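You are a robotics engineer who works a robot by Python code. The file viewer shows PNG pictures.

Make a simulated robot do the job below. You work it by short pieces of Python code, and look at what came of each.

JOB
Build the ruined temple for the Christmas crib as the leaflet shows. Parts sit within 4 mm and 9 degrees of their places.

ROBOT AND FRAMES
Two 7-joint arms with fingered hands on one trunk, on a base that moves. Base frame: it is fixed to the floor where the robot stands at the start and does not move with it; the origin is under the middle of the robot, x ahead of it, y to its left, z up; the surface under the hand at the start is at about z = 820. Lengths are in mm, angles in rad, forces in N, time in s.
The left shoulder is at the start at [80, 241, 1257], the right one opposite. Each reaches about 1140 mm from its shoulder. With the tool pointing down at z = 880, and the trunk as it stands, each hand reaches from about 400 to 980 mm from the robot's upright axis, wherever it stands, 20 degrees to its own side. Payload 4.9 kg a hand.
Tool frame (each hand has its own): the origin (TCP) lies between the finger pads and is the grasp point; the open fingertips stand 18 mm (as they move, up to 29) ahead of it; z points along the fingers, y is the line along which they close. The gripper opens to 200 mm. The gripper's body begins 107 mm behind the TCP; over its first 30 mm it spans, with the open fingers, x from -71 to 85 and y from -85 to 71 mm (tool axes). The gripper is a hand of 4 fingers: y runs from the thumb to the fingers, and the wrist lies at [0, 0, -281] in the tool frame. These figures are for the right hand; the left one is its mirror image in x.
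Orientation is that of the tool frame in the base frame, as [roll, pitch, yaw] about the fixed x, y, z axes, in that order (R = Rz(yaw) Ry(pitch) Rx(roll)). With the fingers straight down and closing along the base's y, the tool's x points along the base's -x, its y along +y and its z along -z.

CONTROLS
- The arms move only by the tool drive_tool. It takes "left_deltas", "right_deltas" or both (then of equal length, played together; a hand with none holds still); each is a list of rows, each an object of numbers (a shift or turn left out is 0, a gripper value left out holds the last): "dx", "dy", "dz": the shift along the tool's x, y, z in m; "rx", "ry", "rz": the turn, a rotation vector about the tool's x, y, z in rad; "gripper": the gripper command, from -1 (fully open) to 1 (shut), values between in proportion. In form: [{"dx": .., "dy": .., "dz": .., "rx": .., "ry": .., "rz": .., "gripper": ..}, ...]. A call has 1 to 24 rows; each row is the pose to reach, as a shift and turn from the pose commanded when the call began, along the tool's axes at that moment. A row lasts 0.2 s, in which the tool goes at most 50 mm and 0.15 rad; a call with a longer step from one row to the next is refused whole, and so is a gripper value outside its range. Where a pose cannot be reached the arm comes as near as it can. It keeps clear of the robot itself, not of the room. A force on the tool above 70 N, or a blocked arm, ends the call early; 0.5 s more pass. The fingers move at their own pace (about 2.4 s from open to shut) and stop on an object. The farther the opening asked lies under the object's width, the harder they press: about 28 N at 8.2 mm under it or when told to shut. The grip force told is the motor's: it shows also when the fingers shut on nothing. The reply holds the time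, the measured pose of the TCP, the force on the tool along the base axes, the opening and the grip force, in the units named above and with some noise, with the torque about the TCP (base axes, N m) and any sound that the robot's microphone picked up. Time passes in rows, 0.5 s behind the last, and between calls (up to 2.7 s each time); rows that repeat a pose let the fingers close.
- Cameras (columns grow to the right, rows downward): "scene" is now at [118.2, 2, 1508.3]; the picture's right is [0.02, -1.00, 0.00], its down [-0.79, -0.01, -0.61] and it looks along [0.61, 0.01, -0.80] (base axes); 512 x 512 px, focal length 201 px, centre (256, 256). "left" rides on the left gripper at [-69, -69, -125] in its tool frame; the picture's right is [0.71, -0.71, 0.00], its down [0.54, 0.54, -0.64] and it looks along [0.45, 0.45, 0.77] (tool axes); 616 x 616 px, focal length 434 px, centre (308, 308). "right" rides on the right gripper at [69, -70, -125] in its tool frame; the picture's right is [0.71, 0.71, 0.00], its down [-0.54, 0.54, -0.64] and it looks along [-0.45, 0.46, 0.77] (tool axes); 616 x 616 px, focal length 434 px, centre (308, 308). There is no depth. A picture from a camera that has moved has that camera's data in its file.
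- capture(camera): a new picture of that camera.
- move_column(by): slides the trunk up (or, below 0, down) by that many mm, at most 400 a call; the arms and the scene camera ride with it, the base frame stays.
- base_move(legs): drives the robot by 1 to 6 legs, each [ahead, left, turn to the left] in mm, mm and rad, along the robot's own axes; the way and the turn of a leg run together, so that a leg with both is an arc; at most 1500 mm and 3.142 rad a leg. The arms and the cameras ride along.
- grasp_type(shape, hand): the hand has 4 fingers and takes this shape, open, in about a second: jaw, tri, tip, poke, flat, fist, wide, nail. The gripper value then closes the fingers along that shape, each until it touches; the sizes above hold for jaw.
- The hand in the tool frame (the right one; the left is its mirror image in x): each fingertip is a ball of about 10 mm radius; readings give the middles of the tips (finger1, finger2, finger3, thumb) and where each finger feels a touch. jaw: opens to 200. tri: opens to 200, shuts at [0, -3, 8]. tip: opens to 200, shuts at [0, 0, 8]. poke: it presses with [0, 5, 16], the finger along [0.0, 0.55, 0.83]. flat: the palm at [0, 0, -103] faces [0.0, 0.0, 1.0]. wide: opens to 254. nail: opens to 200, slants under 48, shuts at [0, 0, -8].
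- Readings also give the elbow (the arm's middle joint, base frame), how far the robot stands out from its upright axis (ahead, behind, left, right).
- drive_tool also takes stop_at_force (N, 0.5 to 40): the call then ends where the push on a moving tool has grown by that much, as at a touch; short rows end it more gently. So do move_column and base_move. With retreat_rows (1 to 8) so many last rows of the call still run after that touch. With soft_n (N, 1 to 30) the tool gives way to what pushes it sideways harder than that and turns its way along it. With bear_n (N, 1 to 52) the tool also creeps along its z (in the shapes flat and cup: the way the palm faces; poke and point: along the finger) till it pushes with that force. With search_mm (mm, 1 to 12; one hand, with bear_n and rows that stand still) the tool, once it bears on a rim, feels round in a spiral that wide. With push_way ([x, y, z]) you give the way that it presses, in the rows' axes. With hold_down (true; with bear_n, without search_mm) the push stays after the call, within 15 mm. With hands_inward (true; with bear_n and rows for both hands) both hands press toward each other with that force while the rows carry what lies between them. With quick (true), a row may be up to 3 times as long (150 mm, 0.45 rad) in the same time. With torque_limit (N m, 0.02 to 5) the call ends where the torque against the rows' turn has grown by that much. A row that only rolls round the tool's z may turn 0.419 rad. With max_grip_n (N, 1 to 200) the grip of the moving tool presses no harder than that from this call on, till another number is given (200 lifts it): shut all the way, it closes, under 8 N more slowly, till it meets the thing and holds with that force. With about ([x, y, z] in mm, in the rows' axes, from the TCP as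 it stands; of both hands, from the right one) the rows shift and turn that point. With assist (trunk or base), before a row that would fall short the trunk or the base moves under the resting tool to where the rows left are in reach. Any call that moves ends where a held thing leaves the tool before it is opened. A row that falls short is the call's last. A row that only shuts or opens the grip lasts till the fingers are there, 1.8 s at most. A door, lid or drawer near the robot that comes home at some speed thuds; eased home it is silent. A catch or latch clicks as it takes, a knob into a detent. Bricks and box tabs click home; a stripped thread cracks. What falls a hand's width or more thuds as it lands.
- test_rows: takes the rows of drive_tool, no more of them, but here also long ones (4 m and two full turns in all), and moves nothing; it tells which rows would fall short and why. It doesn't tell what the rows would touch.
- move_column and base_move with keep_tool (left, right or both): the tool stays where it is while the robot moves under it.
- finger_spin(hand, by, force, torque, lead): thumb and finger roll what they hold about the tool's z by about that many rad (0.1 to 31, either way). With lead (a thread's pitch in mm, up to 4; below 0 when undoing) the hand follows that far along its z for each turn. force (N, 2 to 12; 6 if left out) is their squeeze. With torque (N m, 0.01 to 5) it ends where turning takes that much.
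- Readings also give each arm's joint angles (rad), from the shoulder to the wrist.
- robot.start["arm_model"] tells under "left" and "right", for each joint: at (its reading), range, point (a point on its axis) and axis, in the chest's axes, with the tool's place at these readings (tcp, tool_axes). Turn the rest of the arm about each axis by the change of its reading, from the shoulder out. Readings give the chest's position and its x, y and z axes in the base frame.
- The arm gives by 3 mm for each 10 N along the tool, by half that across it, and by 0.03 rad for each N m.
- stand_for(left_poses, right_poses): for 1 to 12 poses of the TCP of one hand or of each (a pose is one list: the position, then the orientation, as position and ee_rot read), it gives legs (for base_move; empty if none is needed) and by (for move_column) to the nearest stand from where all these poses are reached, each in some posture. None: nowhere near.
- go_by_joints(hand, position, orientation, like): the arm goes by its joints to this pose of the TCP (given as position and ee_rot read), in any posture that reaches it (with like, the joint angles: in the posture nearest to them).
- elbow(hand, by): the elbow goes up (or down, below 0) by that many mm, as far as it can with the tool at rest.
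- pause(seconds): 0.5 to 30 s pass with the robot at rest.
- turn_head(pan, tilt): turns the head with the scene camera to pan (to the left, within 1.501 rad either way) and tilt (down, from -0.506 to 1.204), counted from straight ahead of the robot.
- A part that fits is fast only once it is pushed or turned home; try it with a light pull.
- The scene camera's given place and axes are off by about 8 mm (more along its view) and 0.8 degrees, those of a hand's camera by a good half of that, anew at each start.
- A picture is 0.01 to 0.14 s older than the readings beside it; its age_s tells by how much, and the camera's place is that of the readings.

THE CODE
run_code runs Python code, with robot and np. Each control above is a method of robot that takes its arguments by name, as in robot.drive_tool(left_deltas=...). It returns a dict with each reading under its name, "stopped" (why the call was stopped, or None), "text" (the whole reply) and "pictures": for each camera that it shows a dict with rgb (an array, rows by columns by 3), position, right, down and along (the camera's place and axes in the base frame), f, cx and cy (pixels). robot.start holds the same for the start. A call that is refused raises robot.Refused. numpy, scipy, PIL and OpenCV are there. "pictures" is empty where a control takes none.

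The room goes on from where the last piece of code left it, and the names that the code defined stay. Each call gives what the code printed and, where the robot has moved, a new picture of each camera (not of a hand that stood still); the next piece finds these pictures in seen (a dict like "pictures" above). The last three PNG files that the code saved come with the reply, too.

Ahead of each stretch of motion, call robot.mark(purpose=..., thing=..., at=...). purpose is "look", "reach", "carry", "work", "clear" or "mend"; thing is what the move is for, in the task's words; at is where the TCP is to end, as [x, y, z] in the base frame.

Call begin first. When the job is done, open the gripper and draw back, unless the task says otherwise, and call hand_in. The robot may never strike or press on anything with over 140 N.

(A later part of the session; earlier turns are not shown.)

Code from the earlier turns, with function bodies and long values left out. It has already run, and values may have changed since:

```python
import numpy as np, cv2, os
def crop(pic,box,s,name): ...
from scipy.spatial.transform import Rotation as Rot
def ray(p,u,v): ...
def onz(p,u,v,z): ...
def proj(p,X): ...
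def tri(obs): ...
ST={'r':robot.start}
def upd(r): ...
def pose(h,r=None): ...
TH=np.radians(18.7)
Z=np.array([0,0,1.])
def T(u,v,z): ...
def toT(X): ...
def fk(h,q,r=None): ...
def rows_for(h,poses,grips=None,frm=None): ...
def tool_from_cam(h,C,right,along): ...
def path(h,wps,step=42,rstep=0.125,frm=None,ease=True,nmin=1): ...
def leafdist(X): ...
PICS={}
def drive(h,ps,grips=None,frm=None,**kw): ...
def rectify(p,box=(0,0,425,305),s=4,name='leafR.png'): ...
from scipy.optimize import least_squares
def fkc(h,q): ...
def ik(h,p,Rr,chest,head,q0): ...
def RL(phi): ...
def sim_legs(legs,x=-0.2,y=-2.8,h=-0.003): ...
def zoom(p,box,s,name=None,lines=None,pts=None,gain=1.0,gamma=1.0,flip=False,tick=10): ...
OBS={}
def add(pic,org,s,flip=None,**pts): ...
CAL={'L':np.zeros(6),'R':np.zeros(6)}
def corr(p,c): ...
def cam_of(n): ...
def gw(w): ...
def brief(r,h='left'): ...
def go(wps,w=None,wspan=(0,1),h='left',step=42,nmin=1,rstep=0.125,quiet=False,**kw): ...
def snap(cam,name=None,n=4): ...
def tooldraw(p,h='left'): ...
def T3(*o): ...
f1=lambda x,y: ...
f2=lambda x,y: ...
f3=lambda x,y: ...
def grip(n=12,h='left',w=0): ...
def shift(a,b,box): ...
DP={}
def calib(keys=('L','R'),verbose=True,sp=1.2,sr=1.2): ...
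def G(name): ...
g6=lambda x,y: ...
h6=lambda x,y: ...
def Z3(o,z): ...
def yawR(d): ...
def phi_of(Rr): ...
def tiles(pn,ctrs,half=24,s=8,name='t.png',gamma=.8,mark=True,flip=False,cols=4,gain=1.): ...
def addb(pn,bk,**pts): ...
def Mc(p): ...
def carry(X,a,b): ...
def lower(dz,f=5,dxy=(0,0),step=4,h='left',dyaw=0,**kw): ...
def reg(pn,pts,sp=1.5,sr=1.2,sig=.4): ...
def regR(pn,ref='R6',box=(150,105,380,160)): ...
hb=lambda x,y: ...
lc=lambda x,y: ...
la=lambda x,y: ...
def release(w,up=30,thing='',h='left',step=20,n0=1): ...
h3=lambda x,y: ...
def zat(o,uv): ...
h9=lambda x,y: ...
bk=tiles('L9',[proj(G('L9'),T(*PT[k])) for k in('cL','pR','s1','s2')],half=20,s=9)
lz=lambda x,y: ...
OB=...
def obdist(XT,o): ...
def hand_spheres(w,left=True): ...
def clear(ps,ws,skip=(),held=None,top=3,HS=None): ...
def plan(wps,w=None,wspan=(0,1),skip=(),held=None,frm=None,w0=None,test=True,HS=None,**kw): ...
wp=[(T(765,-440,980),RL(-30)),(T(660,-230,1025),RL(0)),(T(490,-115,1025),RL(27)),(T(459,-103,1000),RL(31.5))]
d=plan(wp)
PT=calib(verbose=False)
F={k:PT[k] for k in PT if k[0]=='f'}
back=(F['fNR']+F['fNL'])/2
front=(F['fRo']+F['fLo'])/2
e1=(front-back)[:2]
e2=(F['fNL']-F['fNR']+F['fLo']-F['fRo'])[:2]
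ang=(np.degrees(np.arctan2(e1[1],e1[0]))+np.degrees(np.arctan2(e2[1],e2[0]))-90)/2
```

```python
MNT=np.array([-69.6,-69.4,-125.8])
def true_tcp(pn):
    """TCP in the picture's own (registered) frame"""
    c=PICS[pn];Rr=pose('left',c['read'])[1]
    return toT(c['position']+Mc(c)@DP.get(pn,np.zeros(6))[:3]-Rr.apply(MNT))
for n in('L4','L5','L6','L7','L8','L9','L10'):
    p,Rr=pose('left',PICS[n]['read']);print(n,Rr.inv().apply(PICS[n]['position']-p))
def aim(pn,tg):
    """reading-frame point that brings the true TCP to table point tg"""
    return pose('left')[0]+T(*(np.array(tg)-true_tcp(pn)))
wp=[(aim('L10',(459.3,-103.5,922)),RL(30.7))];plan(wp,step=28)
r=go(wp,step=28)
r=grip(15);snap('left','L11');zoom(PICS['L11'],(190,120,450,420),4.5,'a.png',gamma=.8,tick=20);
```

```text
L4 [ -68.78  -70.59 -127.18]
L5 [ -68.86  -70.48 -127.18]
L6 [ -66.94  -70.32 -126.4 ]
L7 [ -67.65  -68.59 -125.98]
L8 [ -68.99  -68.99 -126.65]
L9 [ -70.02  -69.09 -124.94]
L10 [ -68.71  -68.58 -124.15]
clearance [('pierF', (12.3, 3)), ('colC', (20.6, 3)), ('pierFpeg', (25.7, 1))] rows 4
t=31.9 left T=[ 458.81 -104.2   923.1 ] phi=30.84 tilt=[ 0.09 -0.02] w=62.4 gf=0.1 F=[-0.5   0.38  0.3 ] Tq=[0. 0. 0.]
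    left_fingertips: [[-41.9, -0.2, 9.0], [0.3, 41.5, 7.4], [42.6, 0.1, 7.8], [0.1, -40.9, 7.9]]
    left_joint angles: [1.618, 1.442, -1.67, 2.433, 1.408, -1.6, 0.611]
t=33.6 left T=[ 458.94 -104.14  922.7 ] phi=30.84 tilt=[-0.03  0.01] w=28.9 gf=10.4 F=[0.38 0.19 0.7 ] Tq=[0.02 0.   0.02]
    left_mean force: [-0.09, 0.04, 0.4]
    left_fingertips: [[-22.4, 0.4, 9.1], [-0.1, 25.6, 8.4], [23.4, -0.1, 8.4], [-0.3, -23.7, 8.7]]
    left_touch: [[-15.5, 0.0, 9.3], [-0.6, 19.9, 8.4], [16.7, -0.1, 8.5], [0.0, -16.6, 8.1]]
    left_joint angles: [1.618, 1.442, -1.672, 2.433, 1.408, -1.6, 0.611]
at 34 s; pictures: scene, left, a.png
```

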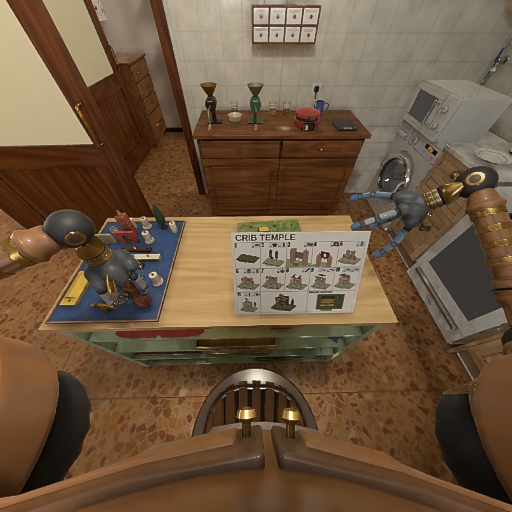

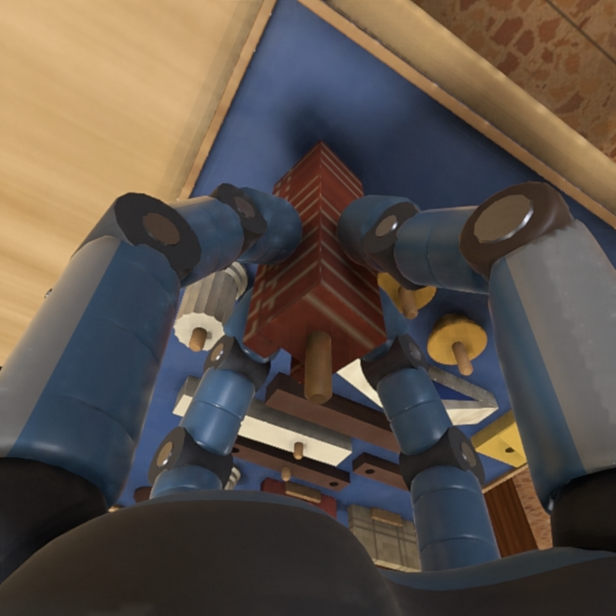

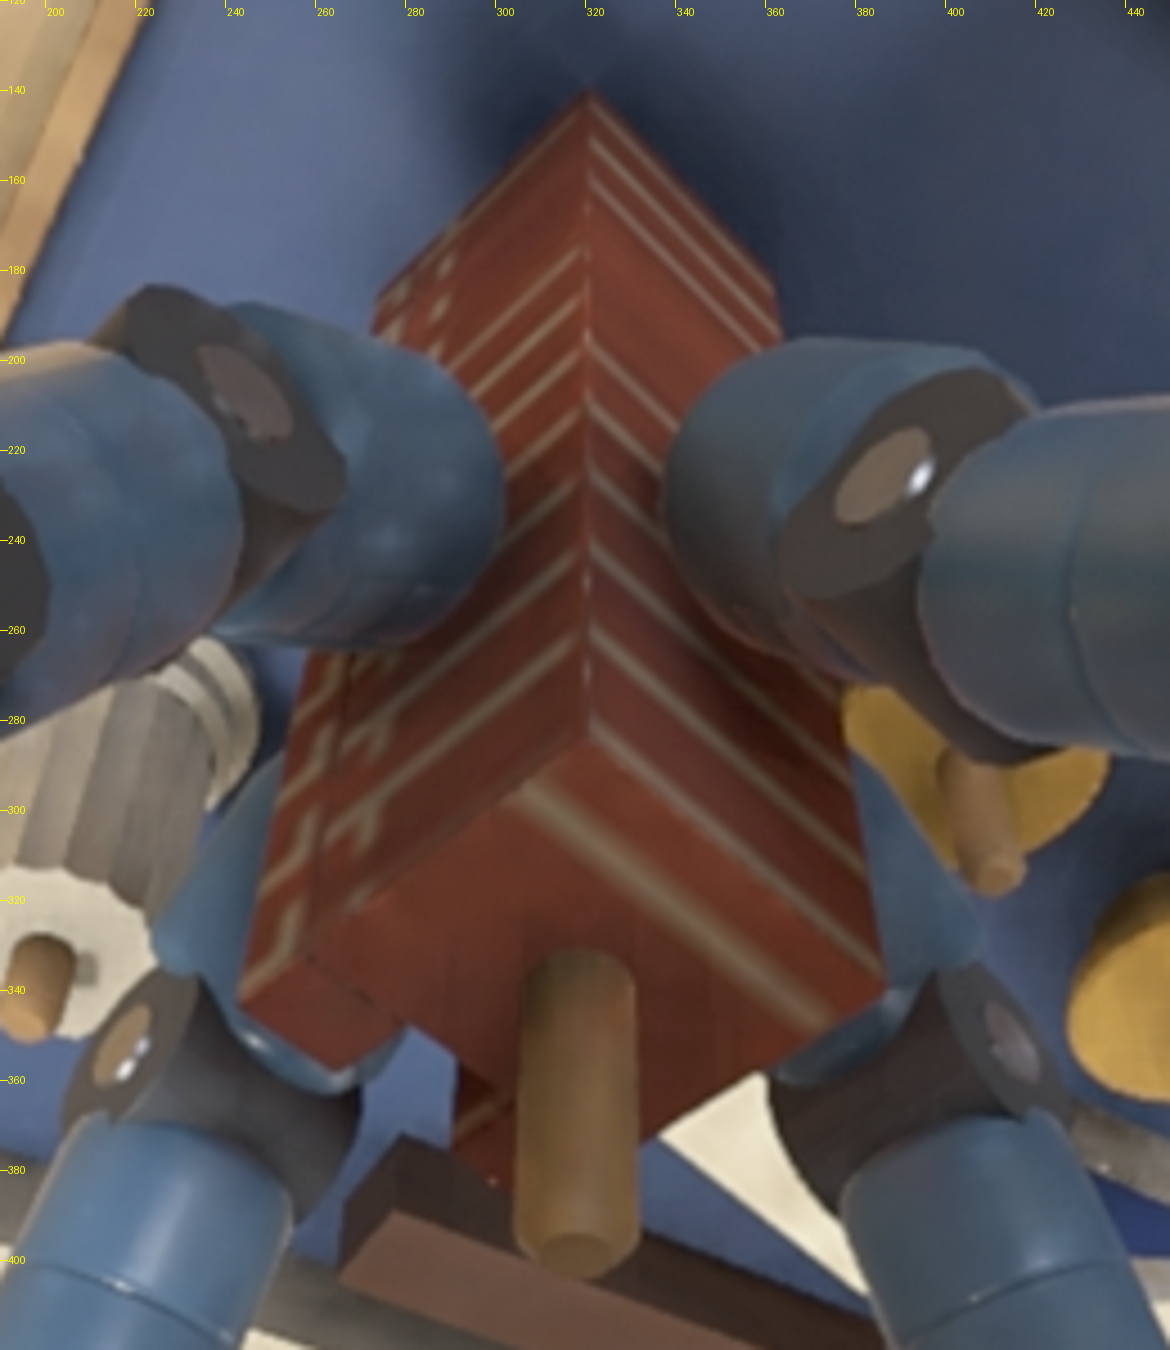

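```python
MNT=np.array([-68.9,-69.4,-125.8])
def snap(cam,name=None,n=4):
    ps=[robot.capture(camera=cam)['pictures'][cam] for i in range(n)]
    p=dict(ps[-1]);p['rgb']=np.clip(np.mean([q['rgb'].astype(float) for q in ps],0)+.5,0,255).astype(np.uint8)
    for k in('position','right','down','along'): p[k]=np.array(p[k],float)
    p['read']={k:v for k,v in ST['r'].items() if k!='pictures'};p['given']=p['position'].copy()
    if cam=='left':
        t,Rr=pose('left');p['position']=(p['position']+t+Rr.apply(MNT))/2
    if name: PICS[name]=p
    return p
def rod(z0,z1,r): return np.array([[0,0,z,r] for z in np.linspace(z0+r*.7,z1-r*.7,8)])
ST['Rg']=pose('left')[1];ST['zg']=922.7
def Rplace(phi): return yawR(phi-phi_of(ST['Rg']))*ST['Rg']
for k in('pierF','pierFpeg'): OB.pop(k)
phiP=30.84+(-85.1+14.26)
wp=[(T(461,-106,975),Rplace(30)),(T(520,-170,1030),Rplace(17)),(T(700,-320,1030),Rplace(-17)),(T(815,-470,1005),Rplace(-37)),(T(827.8,-490,963),Rplace(phiP))]
d=plan(wp,held=rod(-30,94,22),skip=('tray',));assert d>10
robot.mark(purpose='carry',thing='brick pier',at=T(827.8,-490,938).tolist())
r=go(wp);snap('left','L12');snap('right','R12');print(regR('R12'))
zoom(PICS['L12'],(40,0,616,430),2.6,'a.png',gamma=.8,tick=20);zoom(PICS['R12'],(240,205,340,375),8,'b.png',flip=True,gamma=.8);
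```

```text
clearance [('base', (18.4, 16)), ('manger', (25.2, 16)), ('colC', (38.6, 2))] rows 17
t=38.1 left T=[ 826.76 -491.83  964.5 ] phi=-39.81 tilt=[-0.04  0.43] w=28.6 gf=14.7 F=[-0.48 -0.16 -1.3 ] Tq=[ 0.    0.01 -0.03]
    left_fingertips: [[-22.4, 0.4, 9.1], [-0.2, 23.9, 6.9], [22.7, 0.0, 8.0], [-0.3, -23.7, 8.7]]
    left_touch: [[-15.0, 0.4, 8.5], [-0.5, 19.3, 7.3], [16.8, -0.3, 7.9], [0.1, -17.3, 8.2]]
    left_joint angles: [0.333, 1.532, -1.546, 1.274, 1.52, -1.585, -0.501]
[0.18 0.15]
at 38 s; pictures: scene, left, a.png, b.png
```

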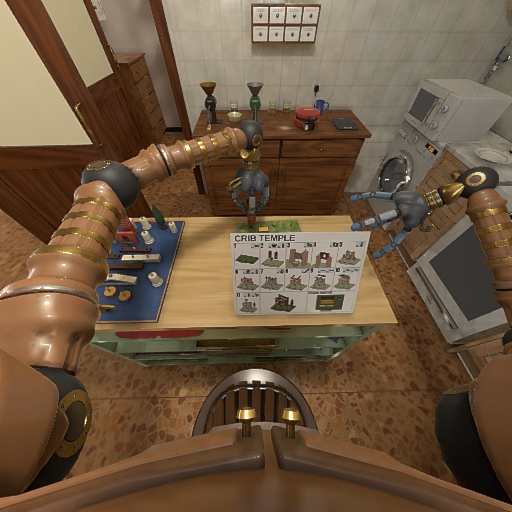

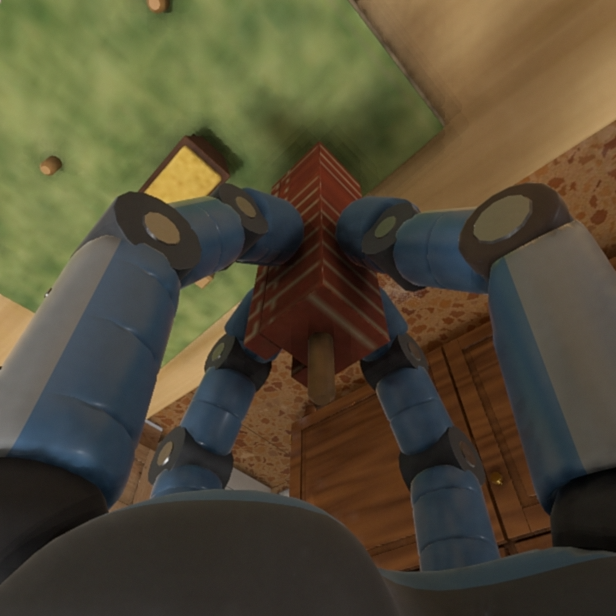

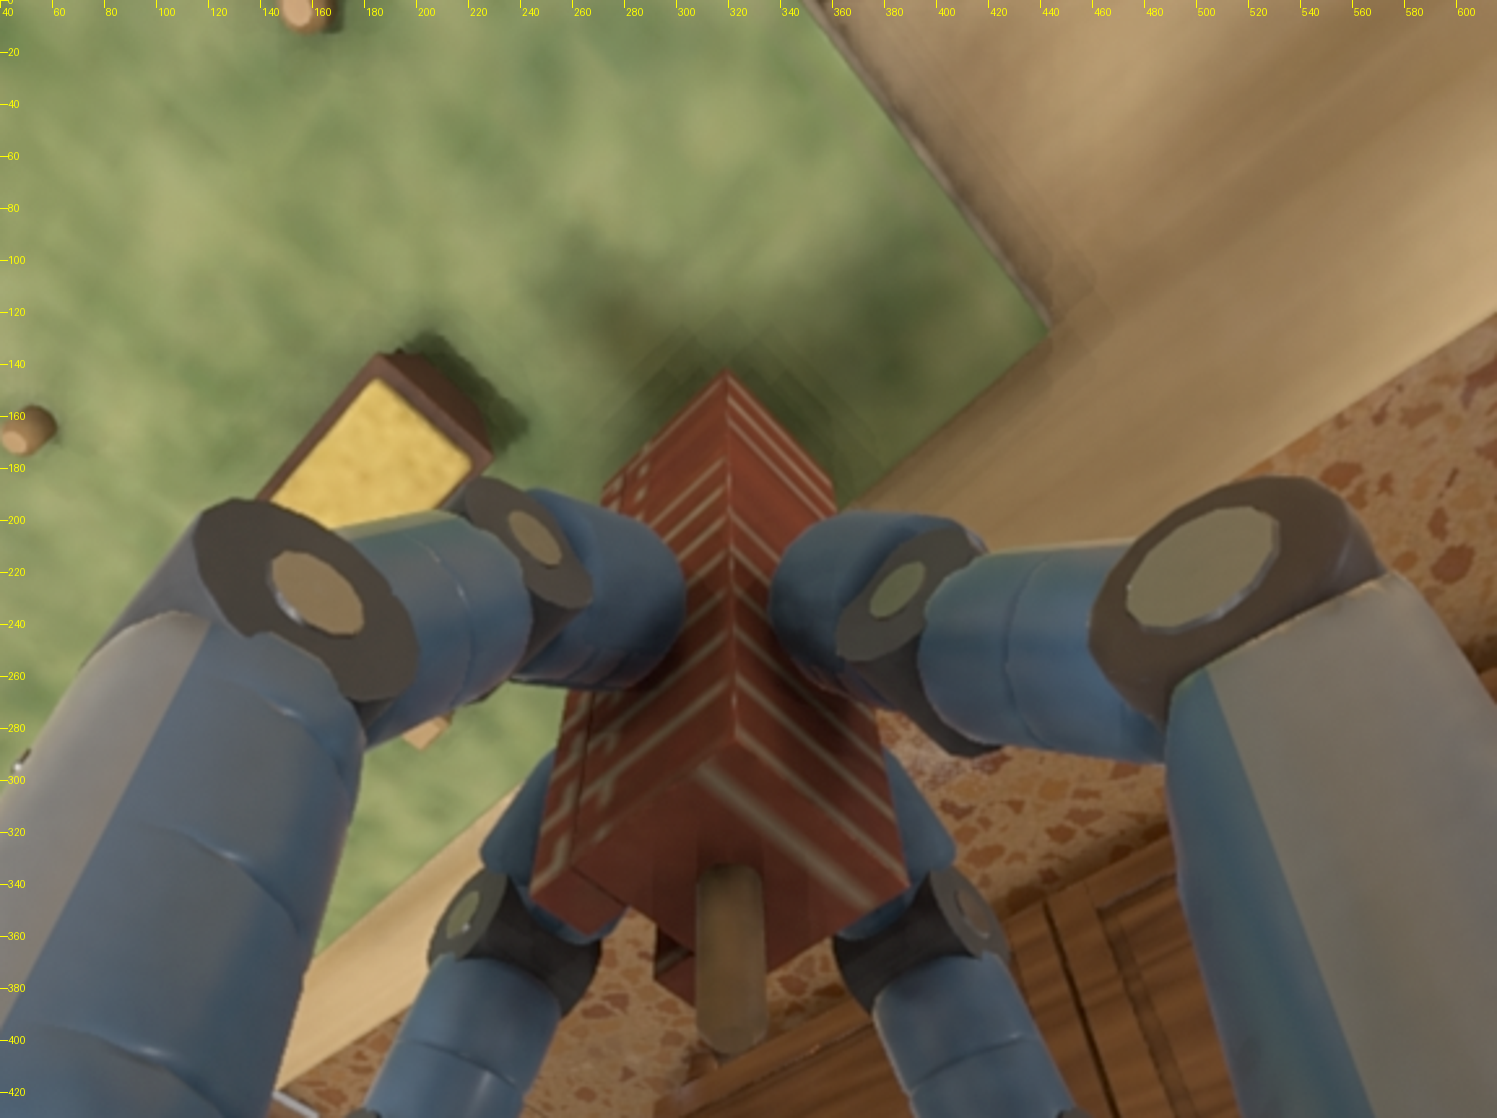

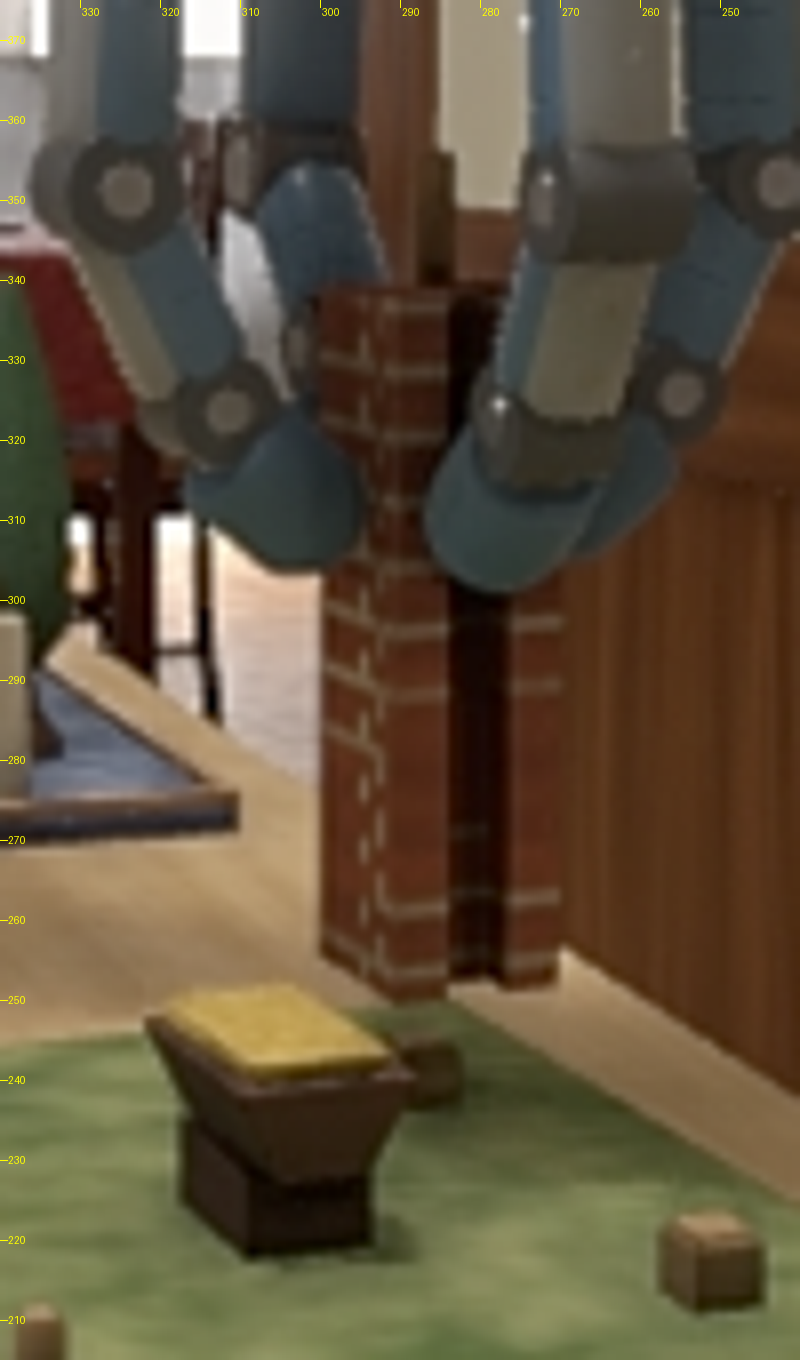

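```python
def Q(pn,org,s,flip=None):
    def f(x,y):
        if flip: x,y=flip[0]-x,flip[1]-y
        return (pn,org[0]+x/s,org[1]+y/s)
    return f
def fit(model,obs,x0,stilt=1.5,sz=3.,syaw=5.,sig=.5):
    """x0=(u,v,z,yaw); returns (u,v,z,yaw,tilt_u,tilt_v): tilt = lean of the part's up axis toward +u,+v in degrees"""
    C={o[0]:G(o[0]) for _,o in obs}
    def W(x,m): return Rot.from_rotvec(np.radians([-x[5],x[4],0])).apply(yawR(x[3]).apply(m))+x[:3]
    def f(x):
        return np.r_[np.concatenate([(proj(C[o[0]],T(*W(x,model[k] if isinstance(k,str) else k)))-o[1:])/sig for k,o in obs]),(x[2]-x0[2])/sz,(x[3]-x0[3])/syaw,x[4]/stilt,x[5]/stilt]
    s=least_squares(f,np.r_[x0,0,0]);sd=np.sqrt(np.diag(np.linalg.inv(s.jac.T@s.jac)))
    print('fit',s.x,'+-',sd,'res',(s.fun[:-4]*sig).round(1));return s.x
PIER=dict(bNR=(-16,-15.8,0),bNL=(-16,15.8,0),bRo=(19.8,-15.6,0),bLo=(19.8,15.6,0),bRi=(19.8,-5.7,0),bLi=(19.8,5.7,0),tNR=(-16,-15.8,122),tNL=(-16,15.8,122),tRo=(19.8,-15.6,122),tLo=(19.8,15.6,122),tRi=(19.8,-5.7,122),tLi=(19.8,5.7,122),peg=(0,0,146.5))
a=Q('L12',(40,0),2.6);b=Q('R12',(240,205),8,(800,1360))
reg('L12',dict(cL=a(297,10)[1:],cM=a(14,441)[1:],BL=a(1050,335)[1:]))
x=fit(PIER,[('bNR',a(727,367)),('bNL',a(832,480)),('bRo',a(602,489)),('tNR',a(737,738)),('tNL',a(909,887)),('tRo',a(530,896)),('tRi',a(588,936)),('tLi',a(653,977)),('peg',a(731,1040)),
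 ('bNR',b(321,955)),('bRo',b(390,1001)),('bLo',b(558,986)),('tNR',b(320,288)),('peg',b(436,152))],(827,-490,870,-85))
print(PT['pL'],true_tcp('L12'))
```

```text
L12 dpos [0.96 0.43 0.03] drot [ 0.02  0.88 -2.2 ] res [ 0.1  0.2 -0.1  0.5  0.  -0.8]
fit [ 830.17 -490.23  869.66  -85.77   -0.13   -0.62] +- [0.16 0.16 0.2  0.2  0.08 0.08] res [ 0.   0.4 -0.6 -0.4  0.5 -0.3  0.1  0.2 -0.2 -0.5  0.4 -0.   0.2 -0.3 -0.9  0.3  0.1 -0.2  0.2  0.6 -0.9 -0.1 -0.3  0.3 -0.1  0.7 -0.5  0.8]
[ 828.08 -488.72  856.1 ] [ 827.98 -491.27  963.96]
at 38 s; pictures: none, as the robot has not moved
```

```python
def seat(pn,x,tg,yaw,gap,depth,f=5,step=4,fix_tilt=True,**kw):
    """x: fitted part pose; bring it over tg while sinking by gap, then straight down by depth more"""
    p,Rr=pose('left');tt=true_tcp(pn)
    dR=yawR(0 if yaw is None else yaw-x[3])*(Rot.from_rotvec(np.radians([-x[5],x[4],0])).inv() if fix_tilt else Rot.identity())
    d=np.r_[np.array(tg[:2])-x[:2],0]+dR.apply(tt-x[:3])-(tt-x[:3])
    dRw=Rot.from_euler('z',TH)*dR*Rot.from_euler('z',-TH);rv=dRw.as_rotvec()
    n1=max(2,int(np.ceil(gap/step)));n2=int(np.ceil(depth/step));ps=[]
    for i in range(1,n1+1):
        a=min(1,i/max(1,n1-1));ps.append((p+T(*(d*a))-Z*gap*i/n1,Rot.from_rotvec(rv*a)*Rr))
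    for i in range(1,n2+1): ps.append((ps[n1-1][0]-Z*depth*i/n2,ps[n1-1][1]))
    print('shift',d,'z start',p[2]);r=drive('left',ps,stop_at_force=f,**kw);brief(r);print('sank',p[2]-pose('left')[0][2],'foot z ~',x[2]-(p[2]-pose('left')[0][2]));return r
r=seat('L12',x,PT['pL'],-85.1,11,19)
snap('right','R13');snap('left','L13');print(regR('R13'))
def wire(pn,model,x,keys):
    R_=Rot.from_rotvec(np.radians([-x[5],x[4],0]))*yawR(x[3]);return [proj(G(pn),T(*(R_.apply(model[k])+x[:3]))) for k in keys]
xs=np.array([828.1,-488.7,844.2,-85.1,0,0])
zoom(PICS['R13'],(240,205,340,345),8,'b.png',flip=True,gamma=.8,pts=wire('R13',PIER,xs,['bNR','bRo','bLo','tNR','tRo','tLo','peg']));
```

```text
shift [-1.88  2.51  0.01] z start 964.5
STOPPED: stopped in row 8 (left hand): the force on the tool changed by as much as was asked; the commanded pose now lies on the row's line, as far along as the tool got
t=40.4 left T=[ 825.82 -488.98  937.7 ] phi=-39.46 tilt=[-0.21 -0.23] w=28.7 gf=15.3 F=[-0.38  0.13  0.7 ] Tq=[ 0.04 -0.   -0.01]
    left_fingertips: [[-22.8, -1.0, 7.7], [-0.2, 23.9, 6.9], [22.7, 0.0, 8.0], [-0.3, -23.7, 8.7]]
    left_touch: [[-14.7, 0.2, 8.2], [-1.6, 18.1, 7.2], [17.3, -0.1, 8.3], [0.1, -17.6, 8.2]]
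    left_joint angles: [0.342, 1.494, -1.552, 1.276, 1.494, -1.56, -0.499]
    stopped in row 8 (left hand): the force on the tool changed by as much as was asked; the commanded pose now lies on the row's line, as far along as the tool got
sank 26.799999999999955 foot z ~ 842.8615664704158
[0.15 0.28]
at 40 s; pictures: scene, left, b.png
```

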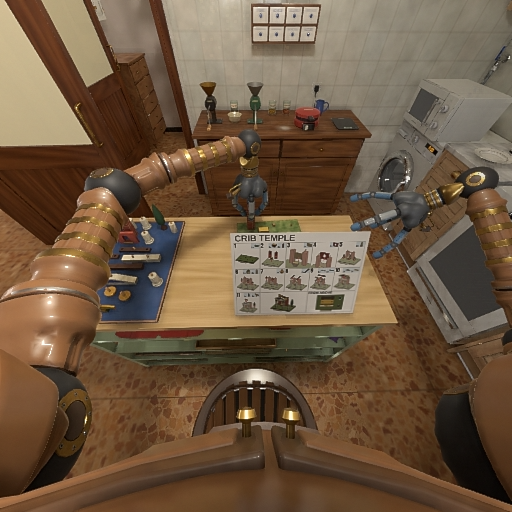

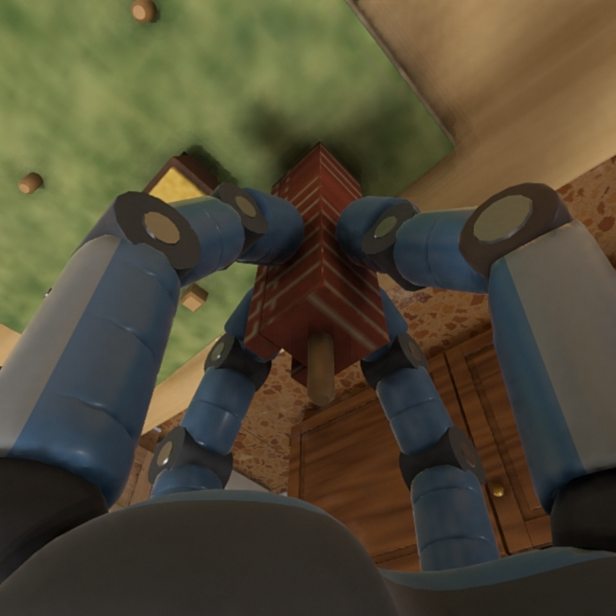

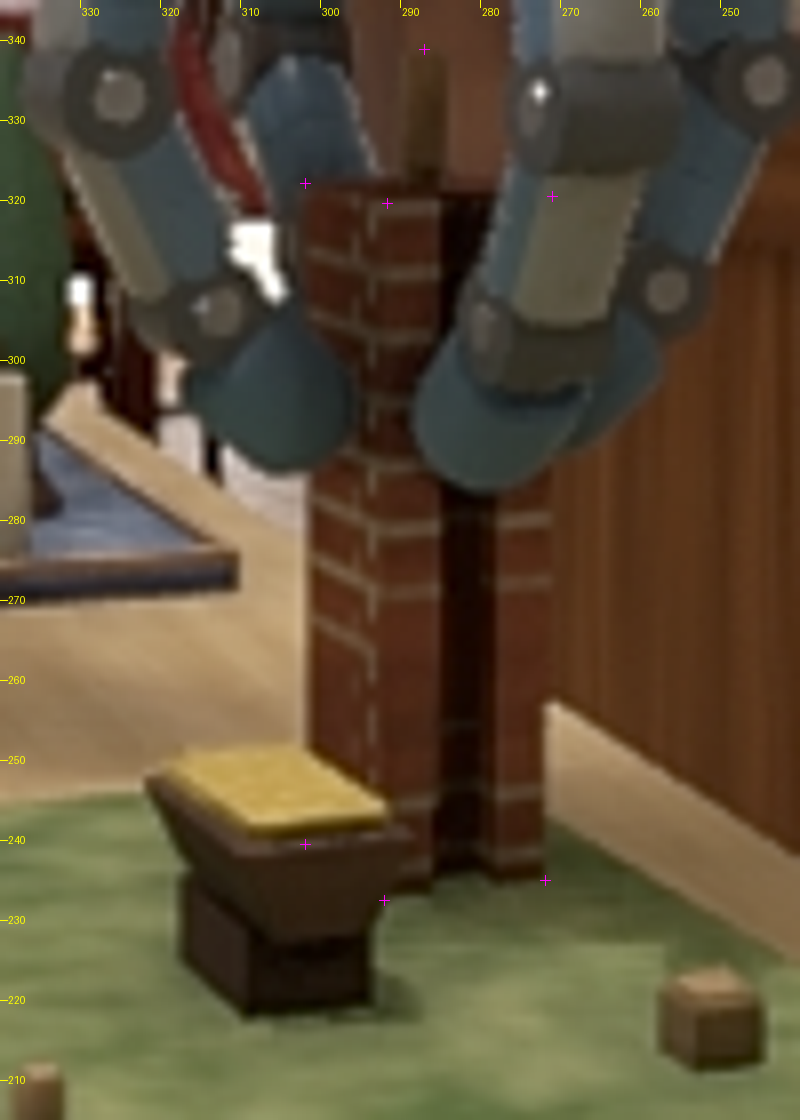

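```python
OB['PL']=(828.3,-490.6,16,18,4.9,844,966,0);OB['PLpeg']=(828.1,-488.7,4,4,0,966,991,1)
def leave(w,up,wps,thing,nxt,at,w2=None,skip=(),minclear=8,n0=1,**kw):
    """open, rise straight, and flow on to the next part"""
    p,Rr=pose('left');wp=[(p+Z*up*.5,Rr),(p+Z*up,Rr)]+wps
    d=plan(wp,w=w2,wspan=(.3,.8),w0=w,skip=skip,**kw);assert d>minclear,d
    robot.mark(purpose='clear',thing=thing,at=(p+Z*up).tolist())
    r=drive('left',[(p,Rr)]*n0+path('left',[(p+Z*up,Rr)],step=30,ease=False)[0],[gw(w)]+[None]*30);ST['wleft']=w
    robot.mark(purpose='reach',thing=nxt,at=T(*at).tolist())
    return go(wps,w=w2,wspan=(.1,.7),**kw)
r=leave(64,78,[(T(815,-350,1035),RL(-41)),(T(798,0,1030),RL(-44)),(T(795.5,55.5,1002),RL(-44.5))],'brick pier','second brick pier',(795.5,55.5,925))
snap('left','L14');snap('right','R14');print(regR('R14'))
zoom(PICS['L14'],(230,90,410,300),6,'a.png',gamma=.8);zoom(PICS['R14'],(240,205,340,345),8,'b.png',flip=True,gamma=.8,pts=wire('R14',PIER,xs,['bNR','bRo','bLo','tNR','tRo','tLo','peg']));
```

```text
clearance [('PL', (11.7, 0)), ('PLpeg', (19.3, 2)), ('pierBpeg', (24.4, 15))] rows 17
t=46.8 left T=[ 798.2    54.15 1002.  ] phi=-44.56 tilt=[-0.    0.03] w=63.8 gf=0.1 F=[ 0.16 -0.16 -0.2 ] Tq=[0.   0.01 0.02]
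    left_fingertips: [[-41.9, -0.8, 8.3], [-0.5, 41.9, 8.0], [42.0, -0.4, 8.0], [-0.3, -42.6, 7.7]]
    left_joint angles: [1.072, 1.555, -1.484, 1.25, 1.527, -1.646, -1.349]
[-0.28 -0.79]
at 47 s; pictures: scene, left, a.png, b.png
```

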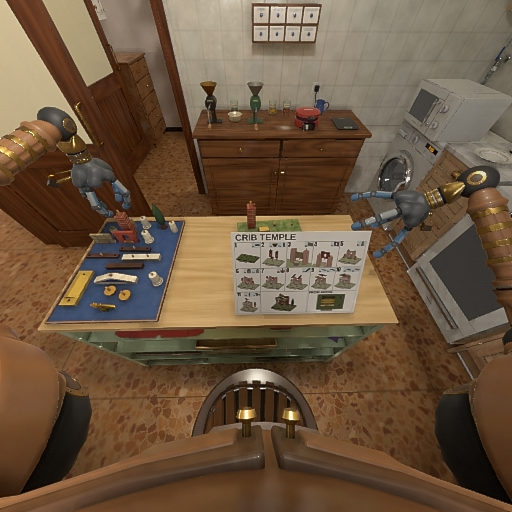

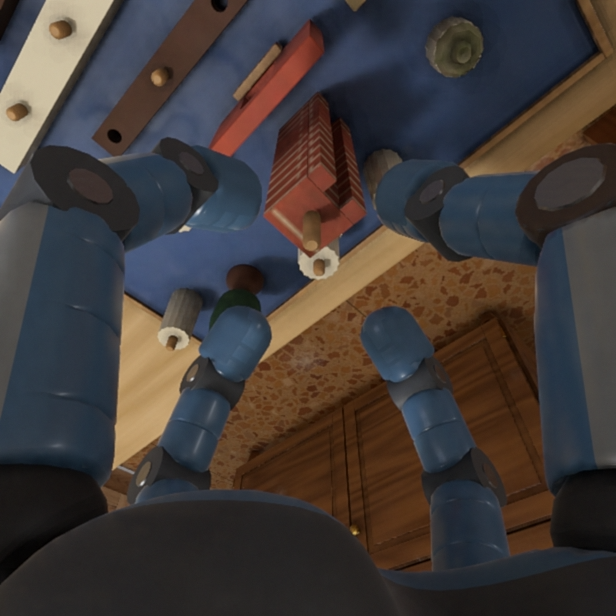

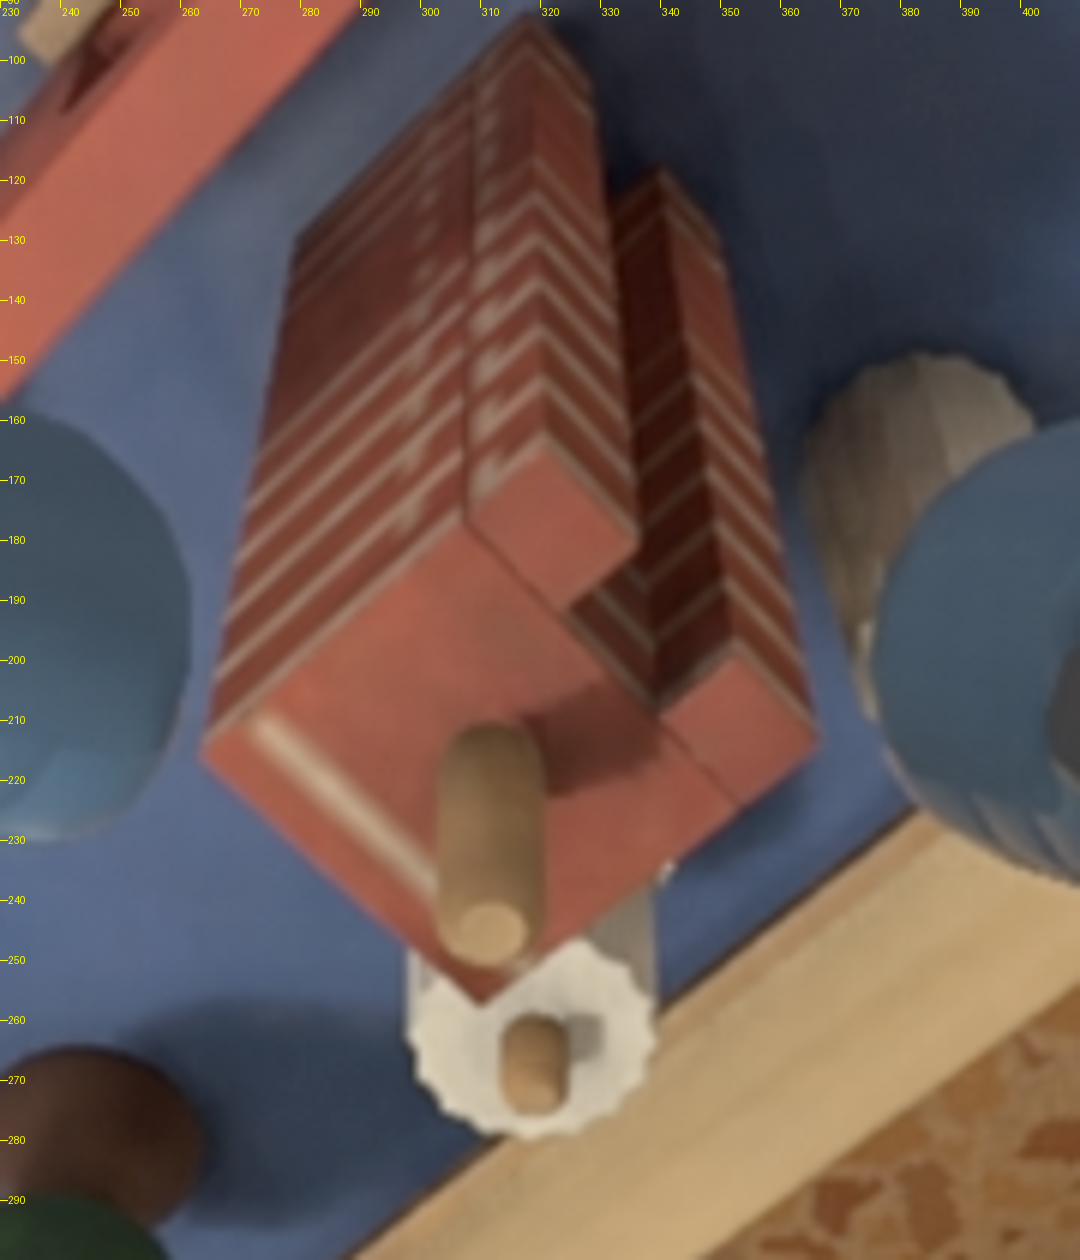

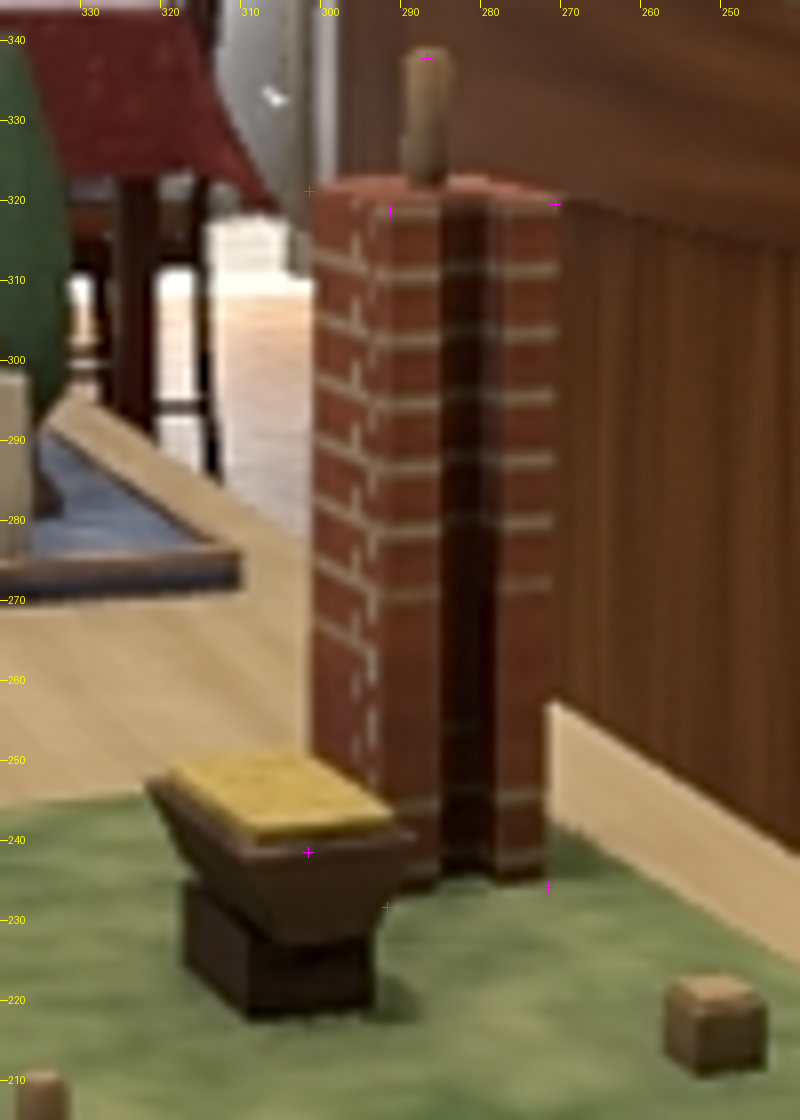

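```python
def patch_shift(a,b,c,h=9):
    out=[]
    for pn in(a,b):
        g=cv2.cvtColor(PICS[pn]['rgb'],cv2.COLOR_RGB2GRAY).astype(np.float32);g=np.log(g+8);g=cv2.GaussianBlur(g,(0,0),.7)-cv2.GaussianBlur(g,(0,0),2.5);out.append(g)
    x,y=int(c[0]),int(c[1]);W=np.array([[1,0,5],[0,1,5]],np.float32)
    cc,W=cv2.findTransformECC(out[0][y-h:y+h,x-h:x+h],out[1][y-h-5:y+h+5,x-h-5:x+h+5],W,cv2.MOTION_TRANSLATION,(3,60,1e-4),None,1)
    return W[:,2]-5,cc
RKEYS=['FR','BR','s2','s5','tr','FL','cR']
def regR(pn,ref='R6'):
    A=G(ref);PICS[pn].update({k:PICS[ref][k] for k in('position','right','down','along')});pts={}
    for k in RKEYS:
        c=proj(A,T(*PT[k]))
        try:
            d,cc=patch_shift(ref,pn,c)
            if cc>.85: pts[k]=(c,d)
        except cv2.error: pass
    def f(x):
        c=corr(PICS[pn],CAL['R']+DP[ref]+x);return np.r_[np.concatenate([(proj(c,T(*PT[a]))-uv-d)/.15 for a,(uv,d) in pts.items()]),x*[1,1,1,1,1,1]]
    DP[pn]=DP[ref]+least_squares(f,np.zeros(6),loss='soft_l1').x
    D=np.array([d for _,d in pts.values()]);return 'side shift',D.mean(0),D.std(0),len(D)
print(regR('R14'),regR('R13'),regR('R12'))
a=Q('L14',(230,90),6)
x=fit(PIER,[('tLo',a(545,440)),('tLi',a(640,542)),('tRi',a(737,652)),('tRo',a(820,740)),('tNL',a(199,755)),('tNR',a(481,1006)),('peg',a(492,932)),('bLo',a(528,10)),('bNL',a(295,240)),('bRo',a(722,240))],(795.5,55,828.5,90),stilt=.2,sz=1.5)
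c=x[:3]+yawR(x[3]).apply([1.1,0,0]);phiG=x[3]-135
wp=[(aim('L14',(c[0],c[1],x[2]+96)),RL(phiG))];assert plan(wp,step=28)>4
r=go(wp,step=28);r=grip(15);snap('left','L15');ST['Rg']=pose('left')[1];ST['dphi']=phi_of(ST['Rg'])-x[3]
```

```text
('side shift', array([-0.23, -0.51], dtype=float32), array([0.17, 0.16], dtype=float32), 7) ('side shift', array([0.12, 0.23], dtype=float32), array([0.03, 0.06], dtype=float32), 7) ('side shift', array([0.04, 0.1 ], dtype=float32), array([0.05, 0.06], dtype=float32), 7)
fit [797.05  54.02 828.97  88.34  -0.21  -0.06] +- [0.23 0.22 0.63 0.23 0.09 0.09] res [ 0.5  0.7 -0.1  0.1  0.3 -0.3  0.1 -0.1 -0.  -0.3 -0.4  0.5 -0.2 -0.5  0.5  0.2 -0.1  0.7 -0.8 -1.3]
clearance [('drum2', (7.7, 3)), ('pierB', (10.3, 1)), ('window', (11.6, 3))] rows 4
t=48.1 left T=[796.31  56.05 923.9 ] phi=-46.40 tilt=[-0.12 -0.03] w=63.8 gf=0.2 F=[ 0.51  0.57 -0.2 ] Tq=[-0.   -0.01 -0.03]
    left_fingertips: [[-41.9, -0.8, 8.3], [-0.5, 41.9, 8.0], [42.0, -0.4, 8.0], [-0.3, -42.6, 7.7]]
    left_joint angles: [1.077, 1.468, -1.541, 1.248, 1.464, -1.564, -1.388]
t=49.8 left T=[796.78  56.21 924.1 ] phi=-46.40 tilt=[-0.11  0.04] w=25.7 gf=14.7 F=[-0.06  0.44  0.2 ] Tq=[-0.02 -0.03 -0.01]
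    left_mean force: [0.01, -0.05, 0.2]
    left_fingertips: [[-24.4, -0.1, 9.1], [-0.1, 26.7, 8.6], [23.7, 0.3, 9.0], [-0.7, -22.5, 7.7]]
    left_touch: [[-17.0, 0.8, 8.9], [-0.1, 20.0, 7.7], [14.7, -0.1, 9.2], [1.1, -15.7, 9.1]]
    left_joint angles: [1.075, 1.468, -1.541, 1.246, 1.464, -1.564, -1.388]
at 50 s; pictures: scene, left
```

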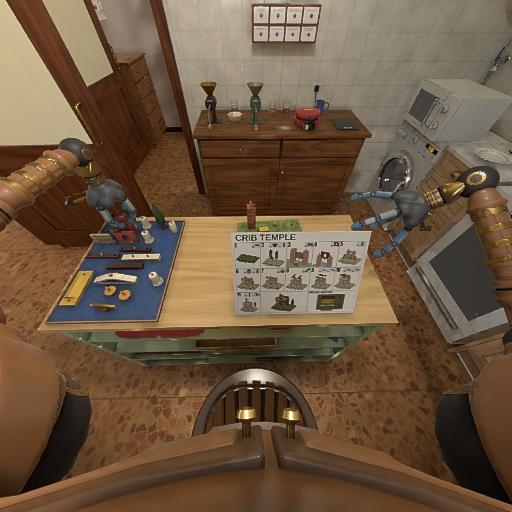

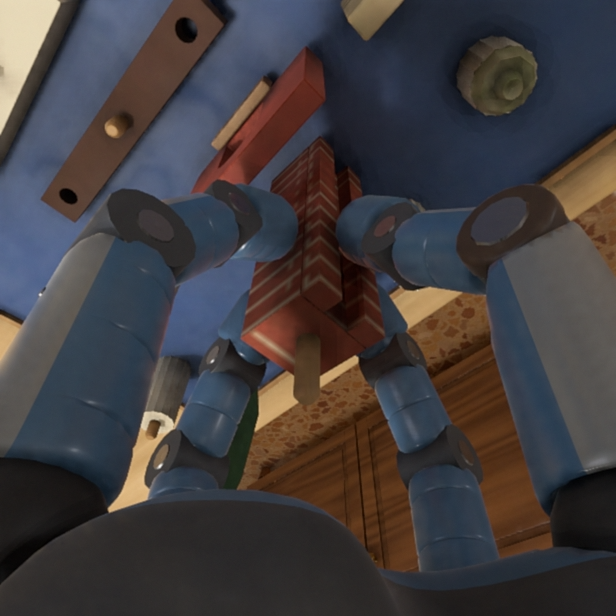

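```python
for k in('pierB','pierBpeg'): OB.pop(k)
phiP=94.9+ST['dphi']
wp=[(T(797,55,985),Rplace(-46.4)),(T(785,0,1030),Rplace(-46)),(T(755,-250,1035),Rplace(-43)),(T(762,-500,1035),Rplace(phiP)),(T(820,-592,1015),Rplace(phiP)),(T(836.9,-597,964),Rplace(phiP))]
d=plan(wp,held=rod(-30,95,22),skip=('tray',));assert d>6
plan([(T(836.9,-597,939),Rplace(phiP))],frm=wp[-1],w0=46)
robot.mark(purpose='carry',thing='second brick pier',at=T(836.9,-597,939).tolist())
r=go(wp);snap('left','L16');snap('right','R16');print(regR('R16'))
zoom(PICS['L16'],(40,0,616,430),2.6,'a.png',gamma=.8,tick=20);zoom(PICS['R16'],(210,195,310,365),8,'b.png',flip=True,gamma=.8);
```

```text
clearance [('window', (14.7, 0)), ('drum2', (15.1, 0)), ('base', (18.4, 20))] rows 21
clearance [('PL', (6.8, 0)), ('PLpeg', (15.2, 0)), ('manger', (48.7, 0))] rows 1
t=55.1 left T=[ 834.49 -596.54  965.2 ] phi=-40.15 tilt=[ 0.01 -0.15] w=23.4 gf=15.5 F=[-0.6   0.73 -0.9 ] Tq=[-0.01 -0.01 -0.01]
    left_fingertips: [[-23.4, -0.9, 8.0], [-1.4, 24.6, 7.8], [21.2, -0.4, 9.6], [0.0, -17.3, 6.9]]
    left_touch: [[-15.8, -0.6, 7.9], [0.0, 19.0, 8.5], [15.9, -0.1, 7.9], [0.8, -16.9, 7.0]]
    left_joint angles: [0.106, 1.527, -1.518, 1.052, 1.506, -1.588, -0.501]
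('side shift', array([-0.01, -0.01], dtype=float32), array([0.06, 0.25], dtype=float32), 7)
at 55 s; pictures: scene, left, a.png, b.png
```

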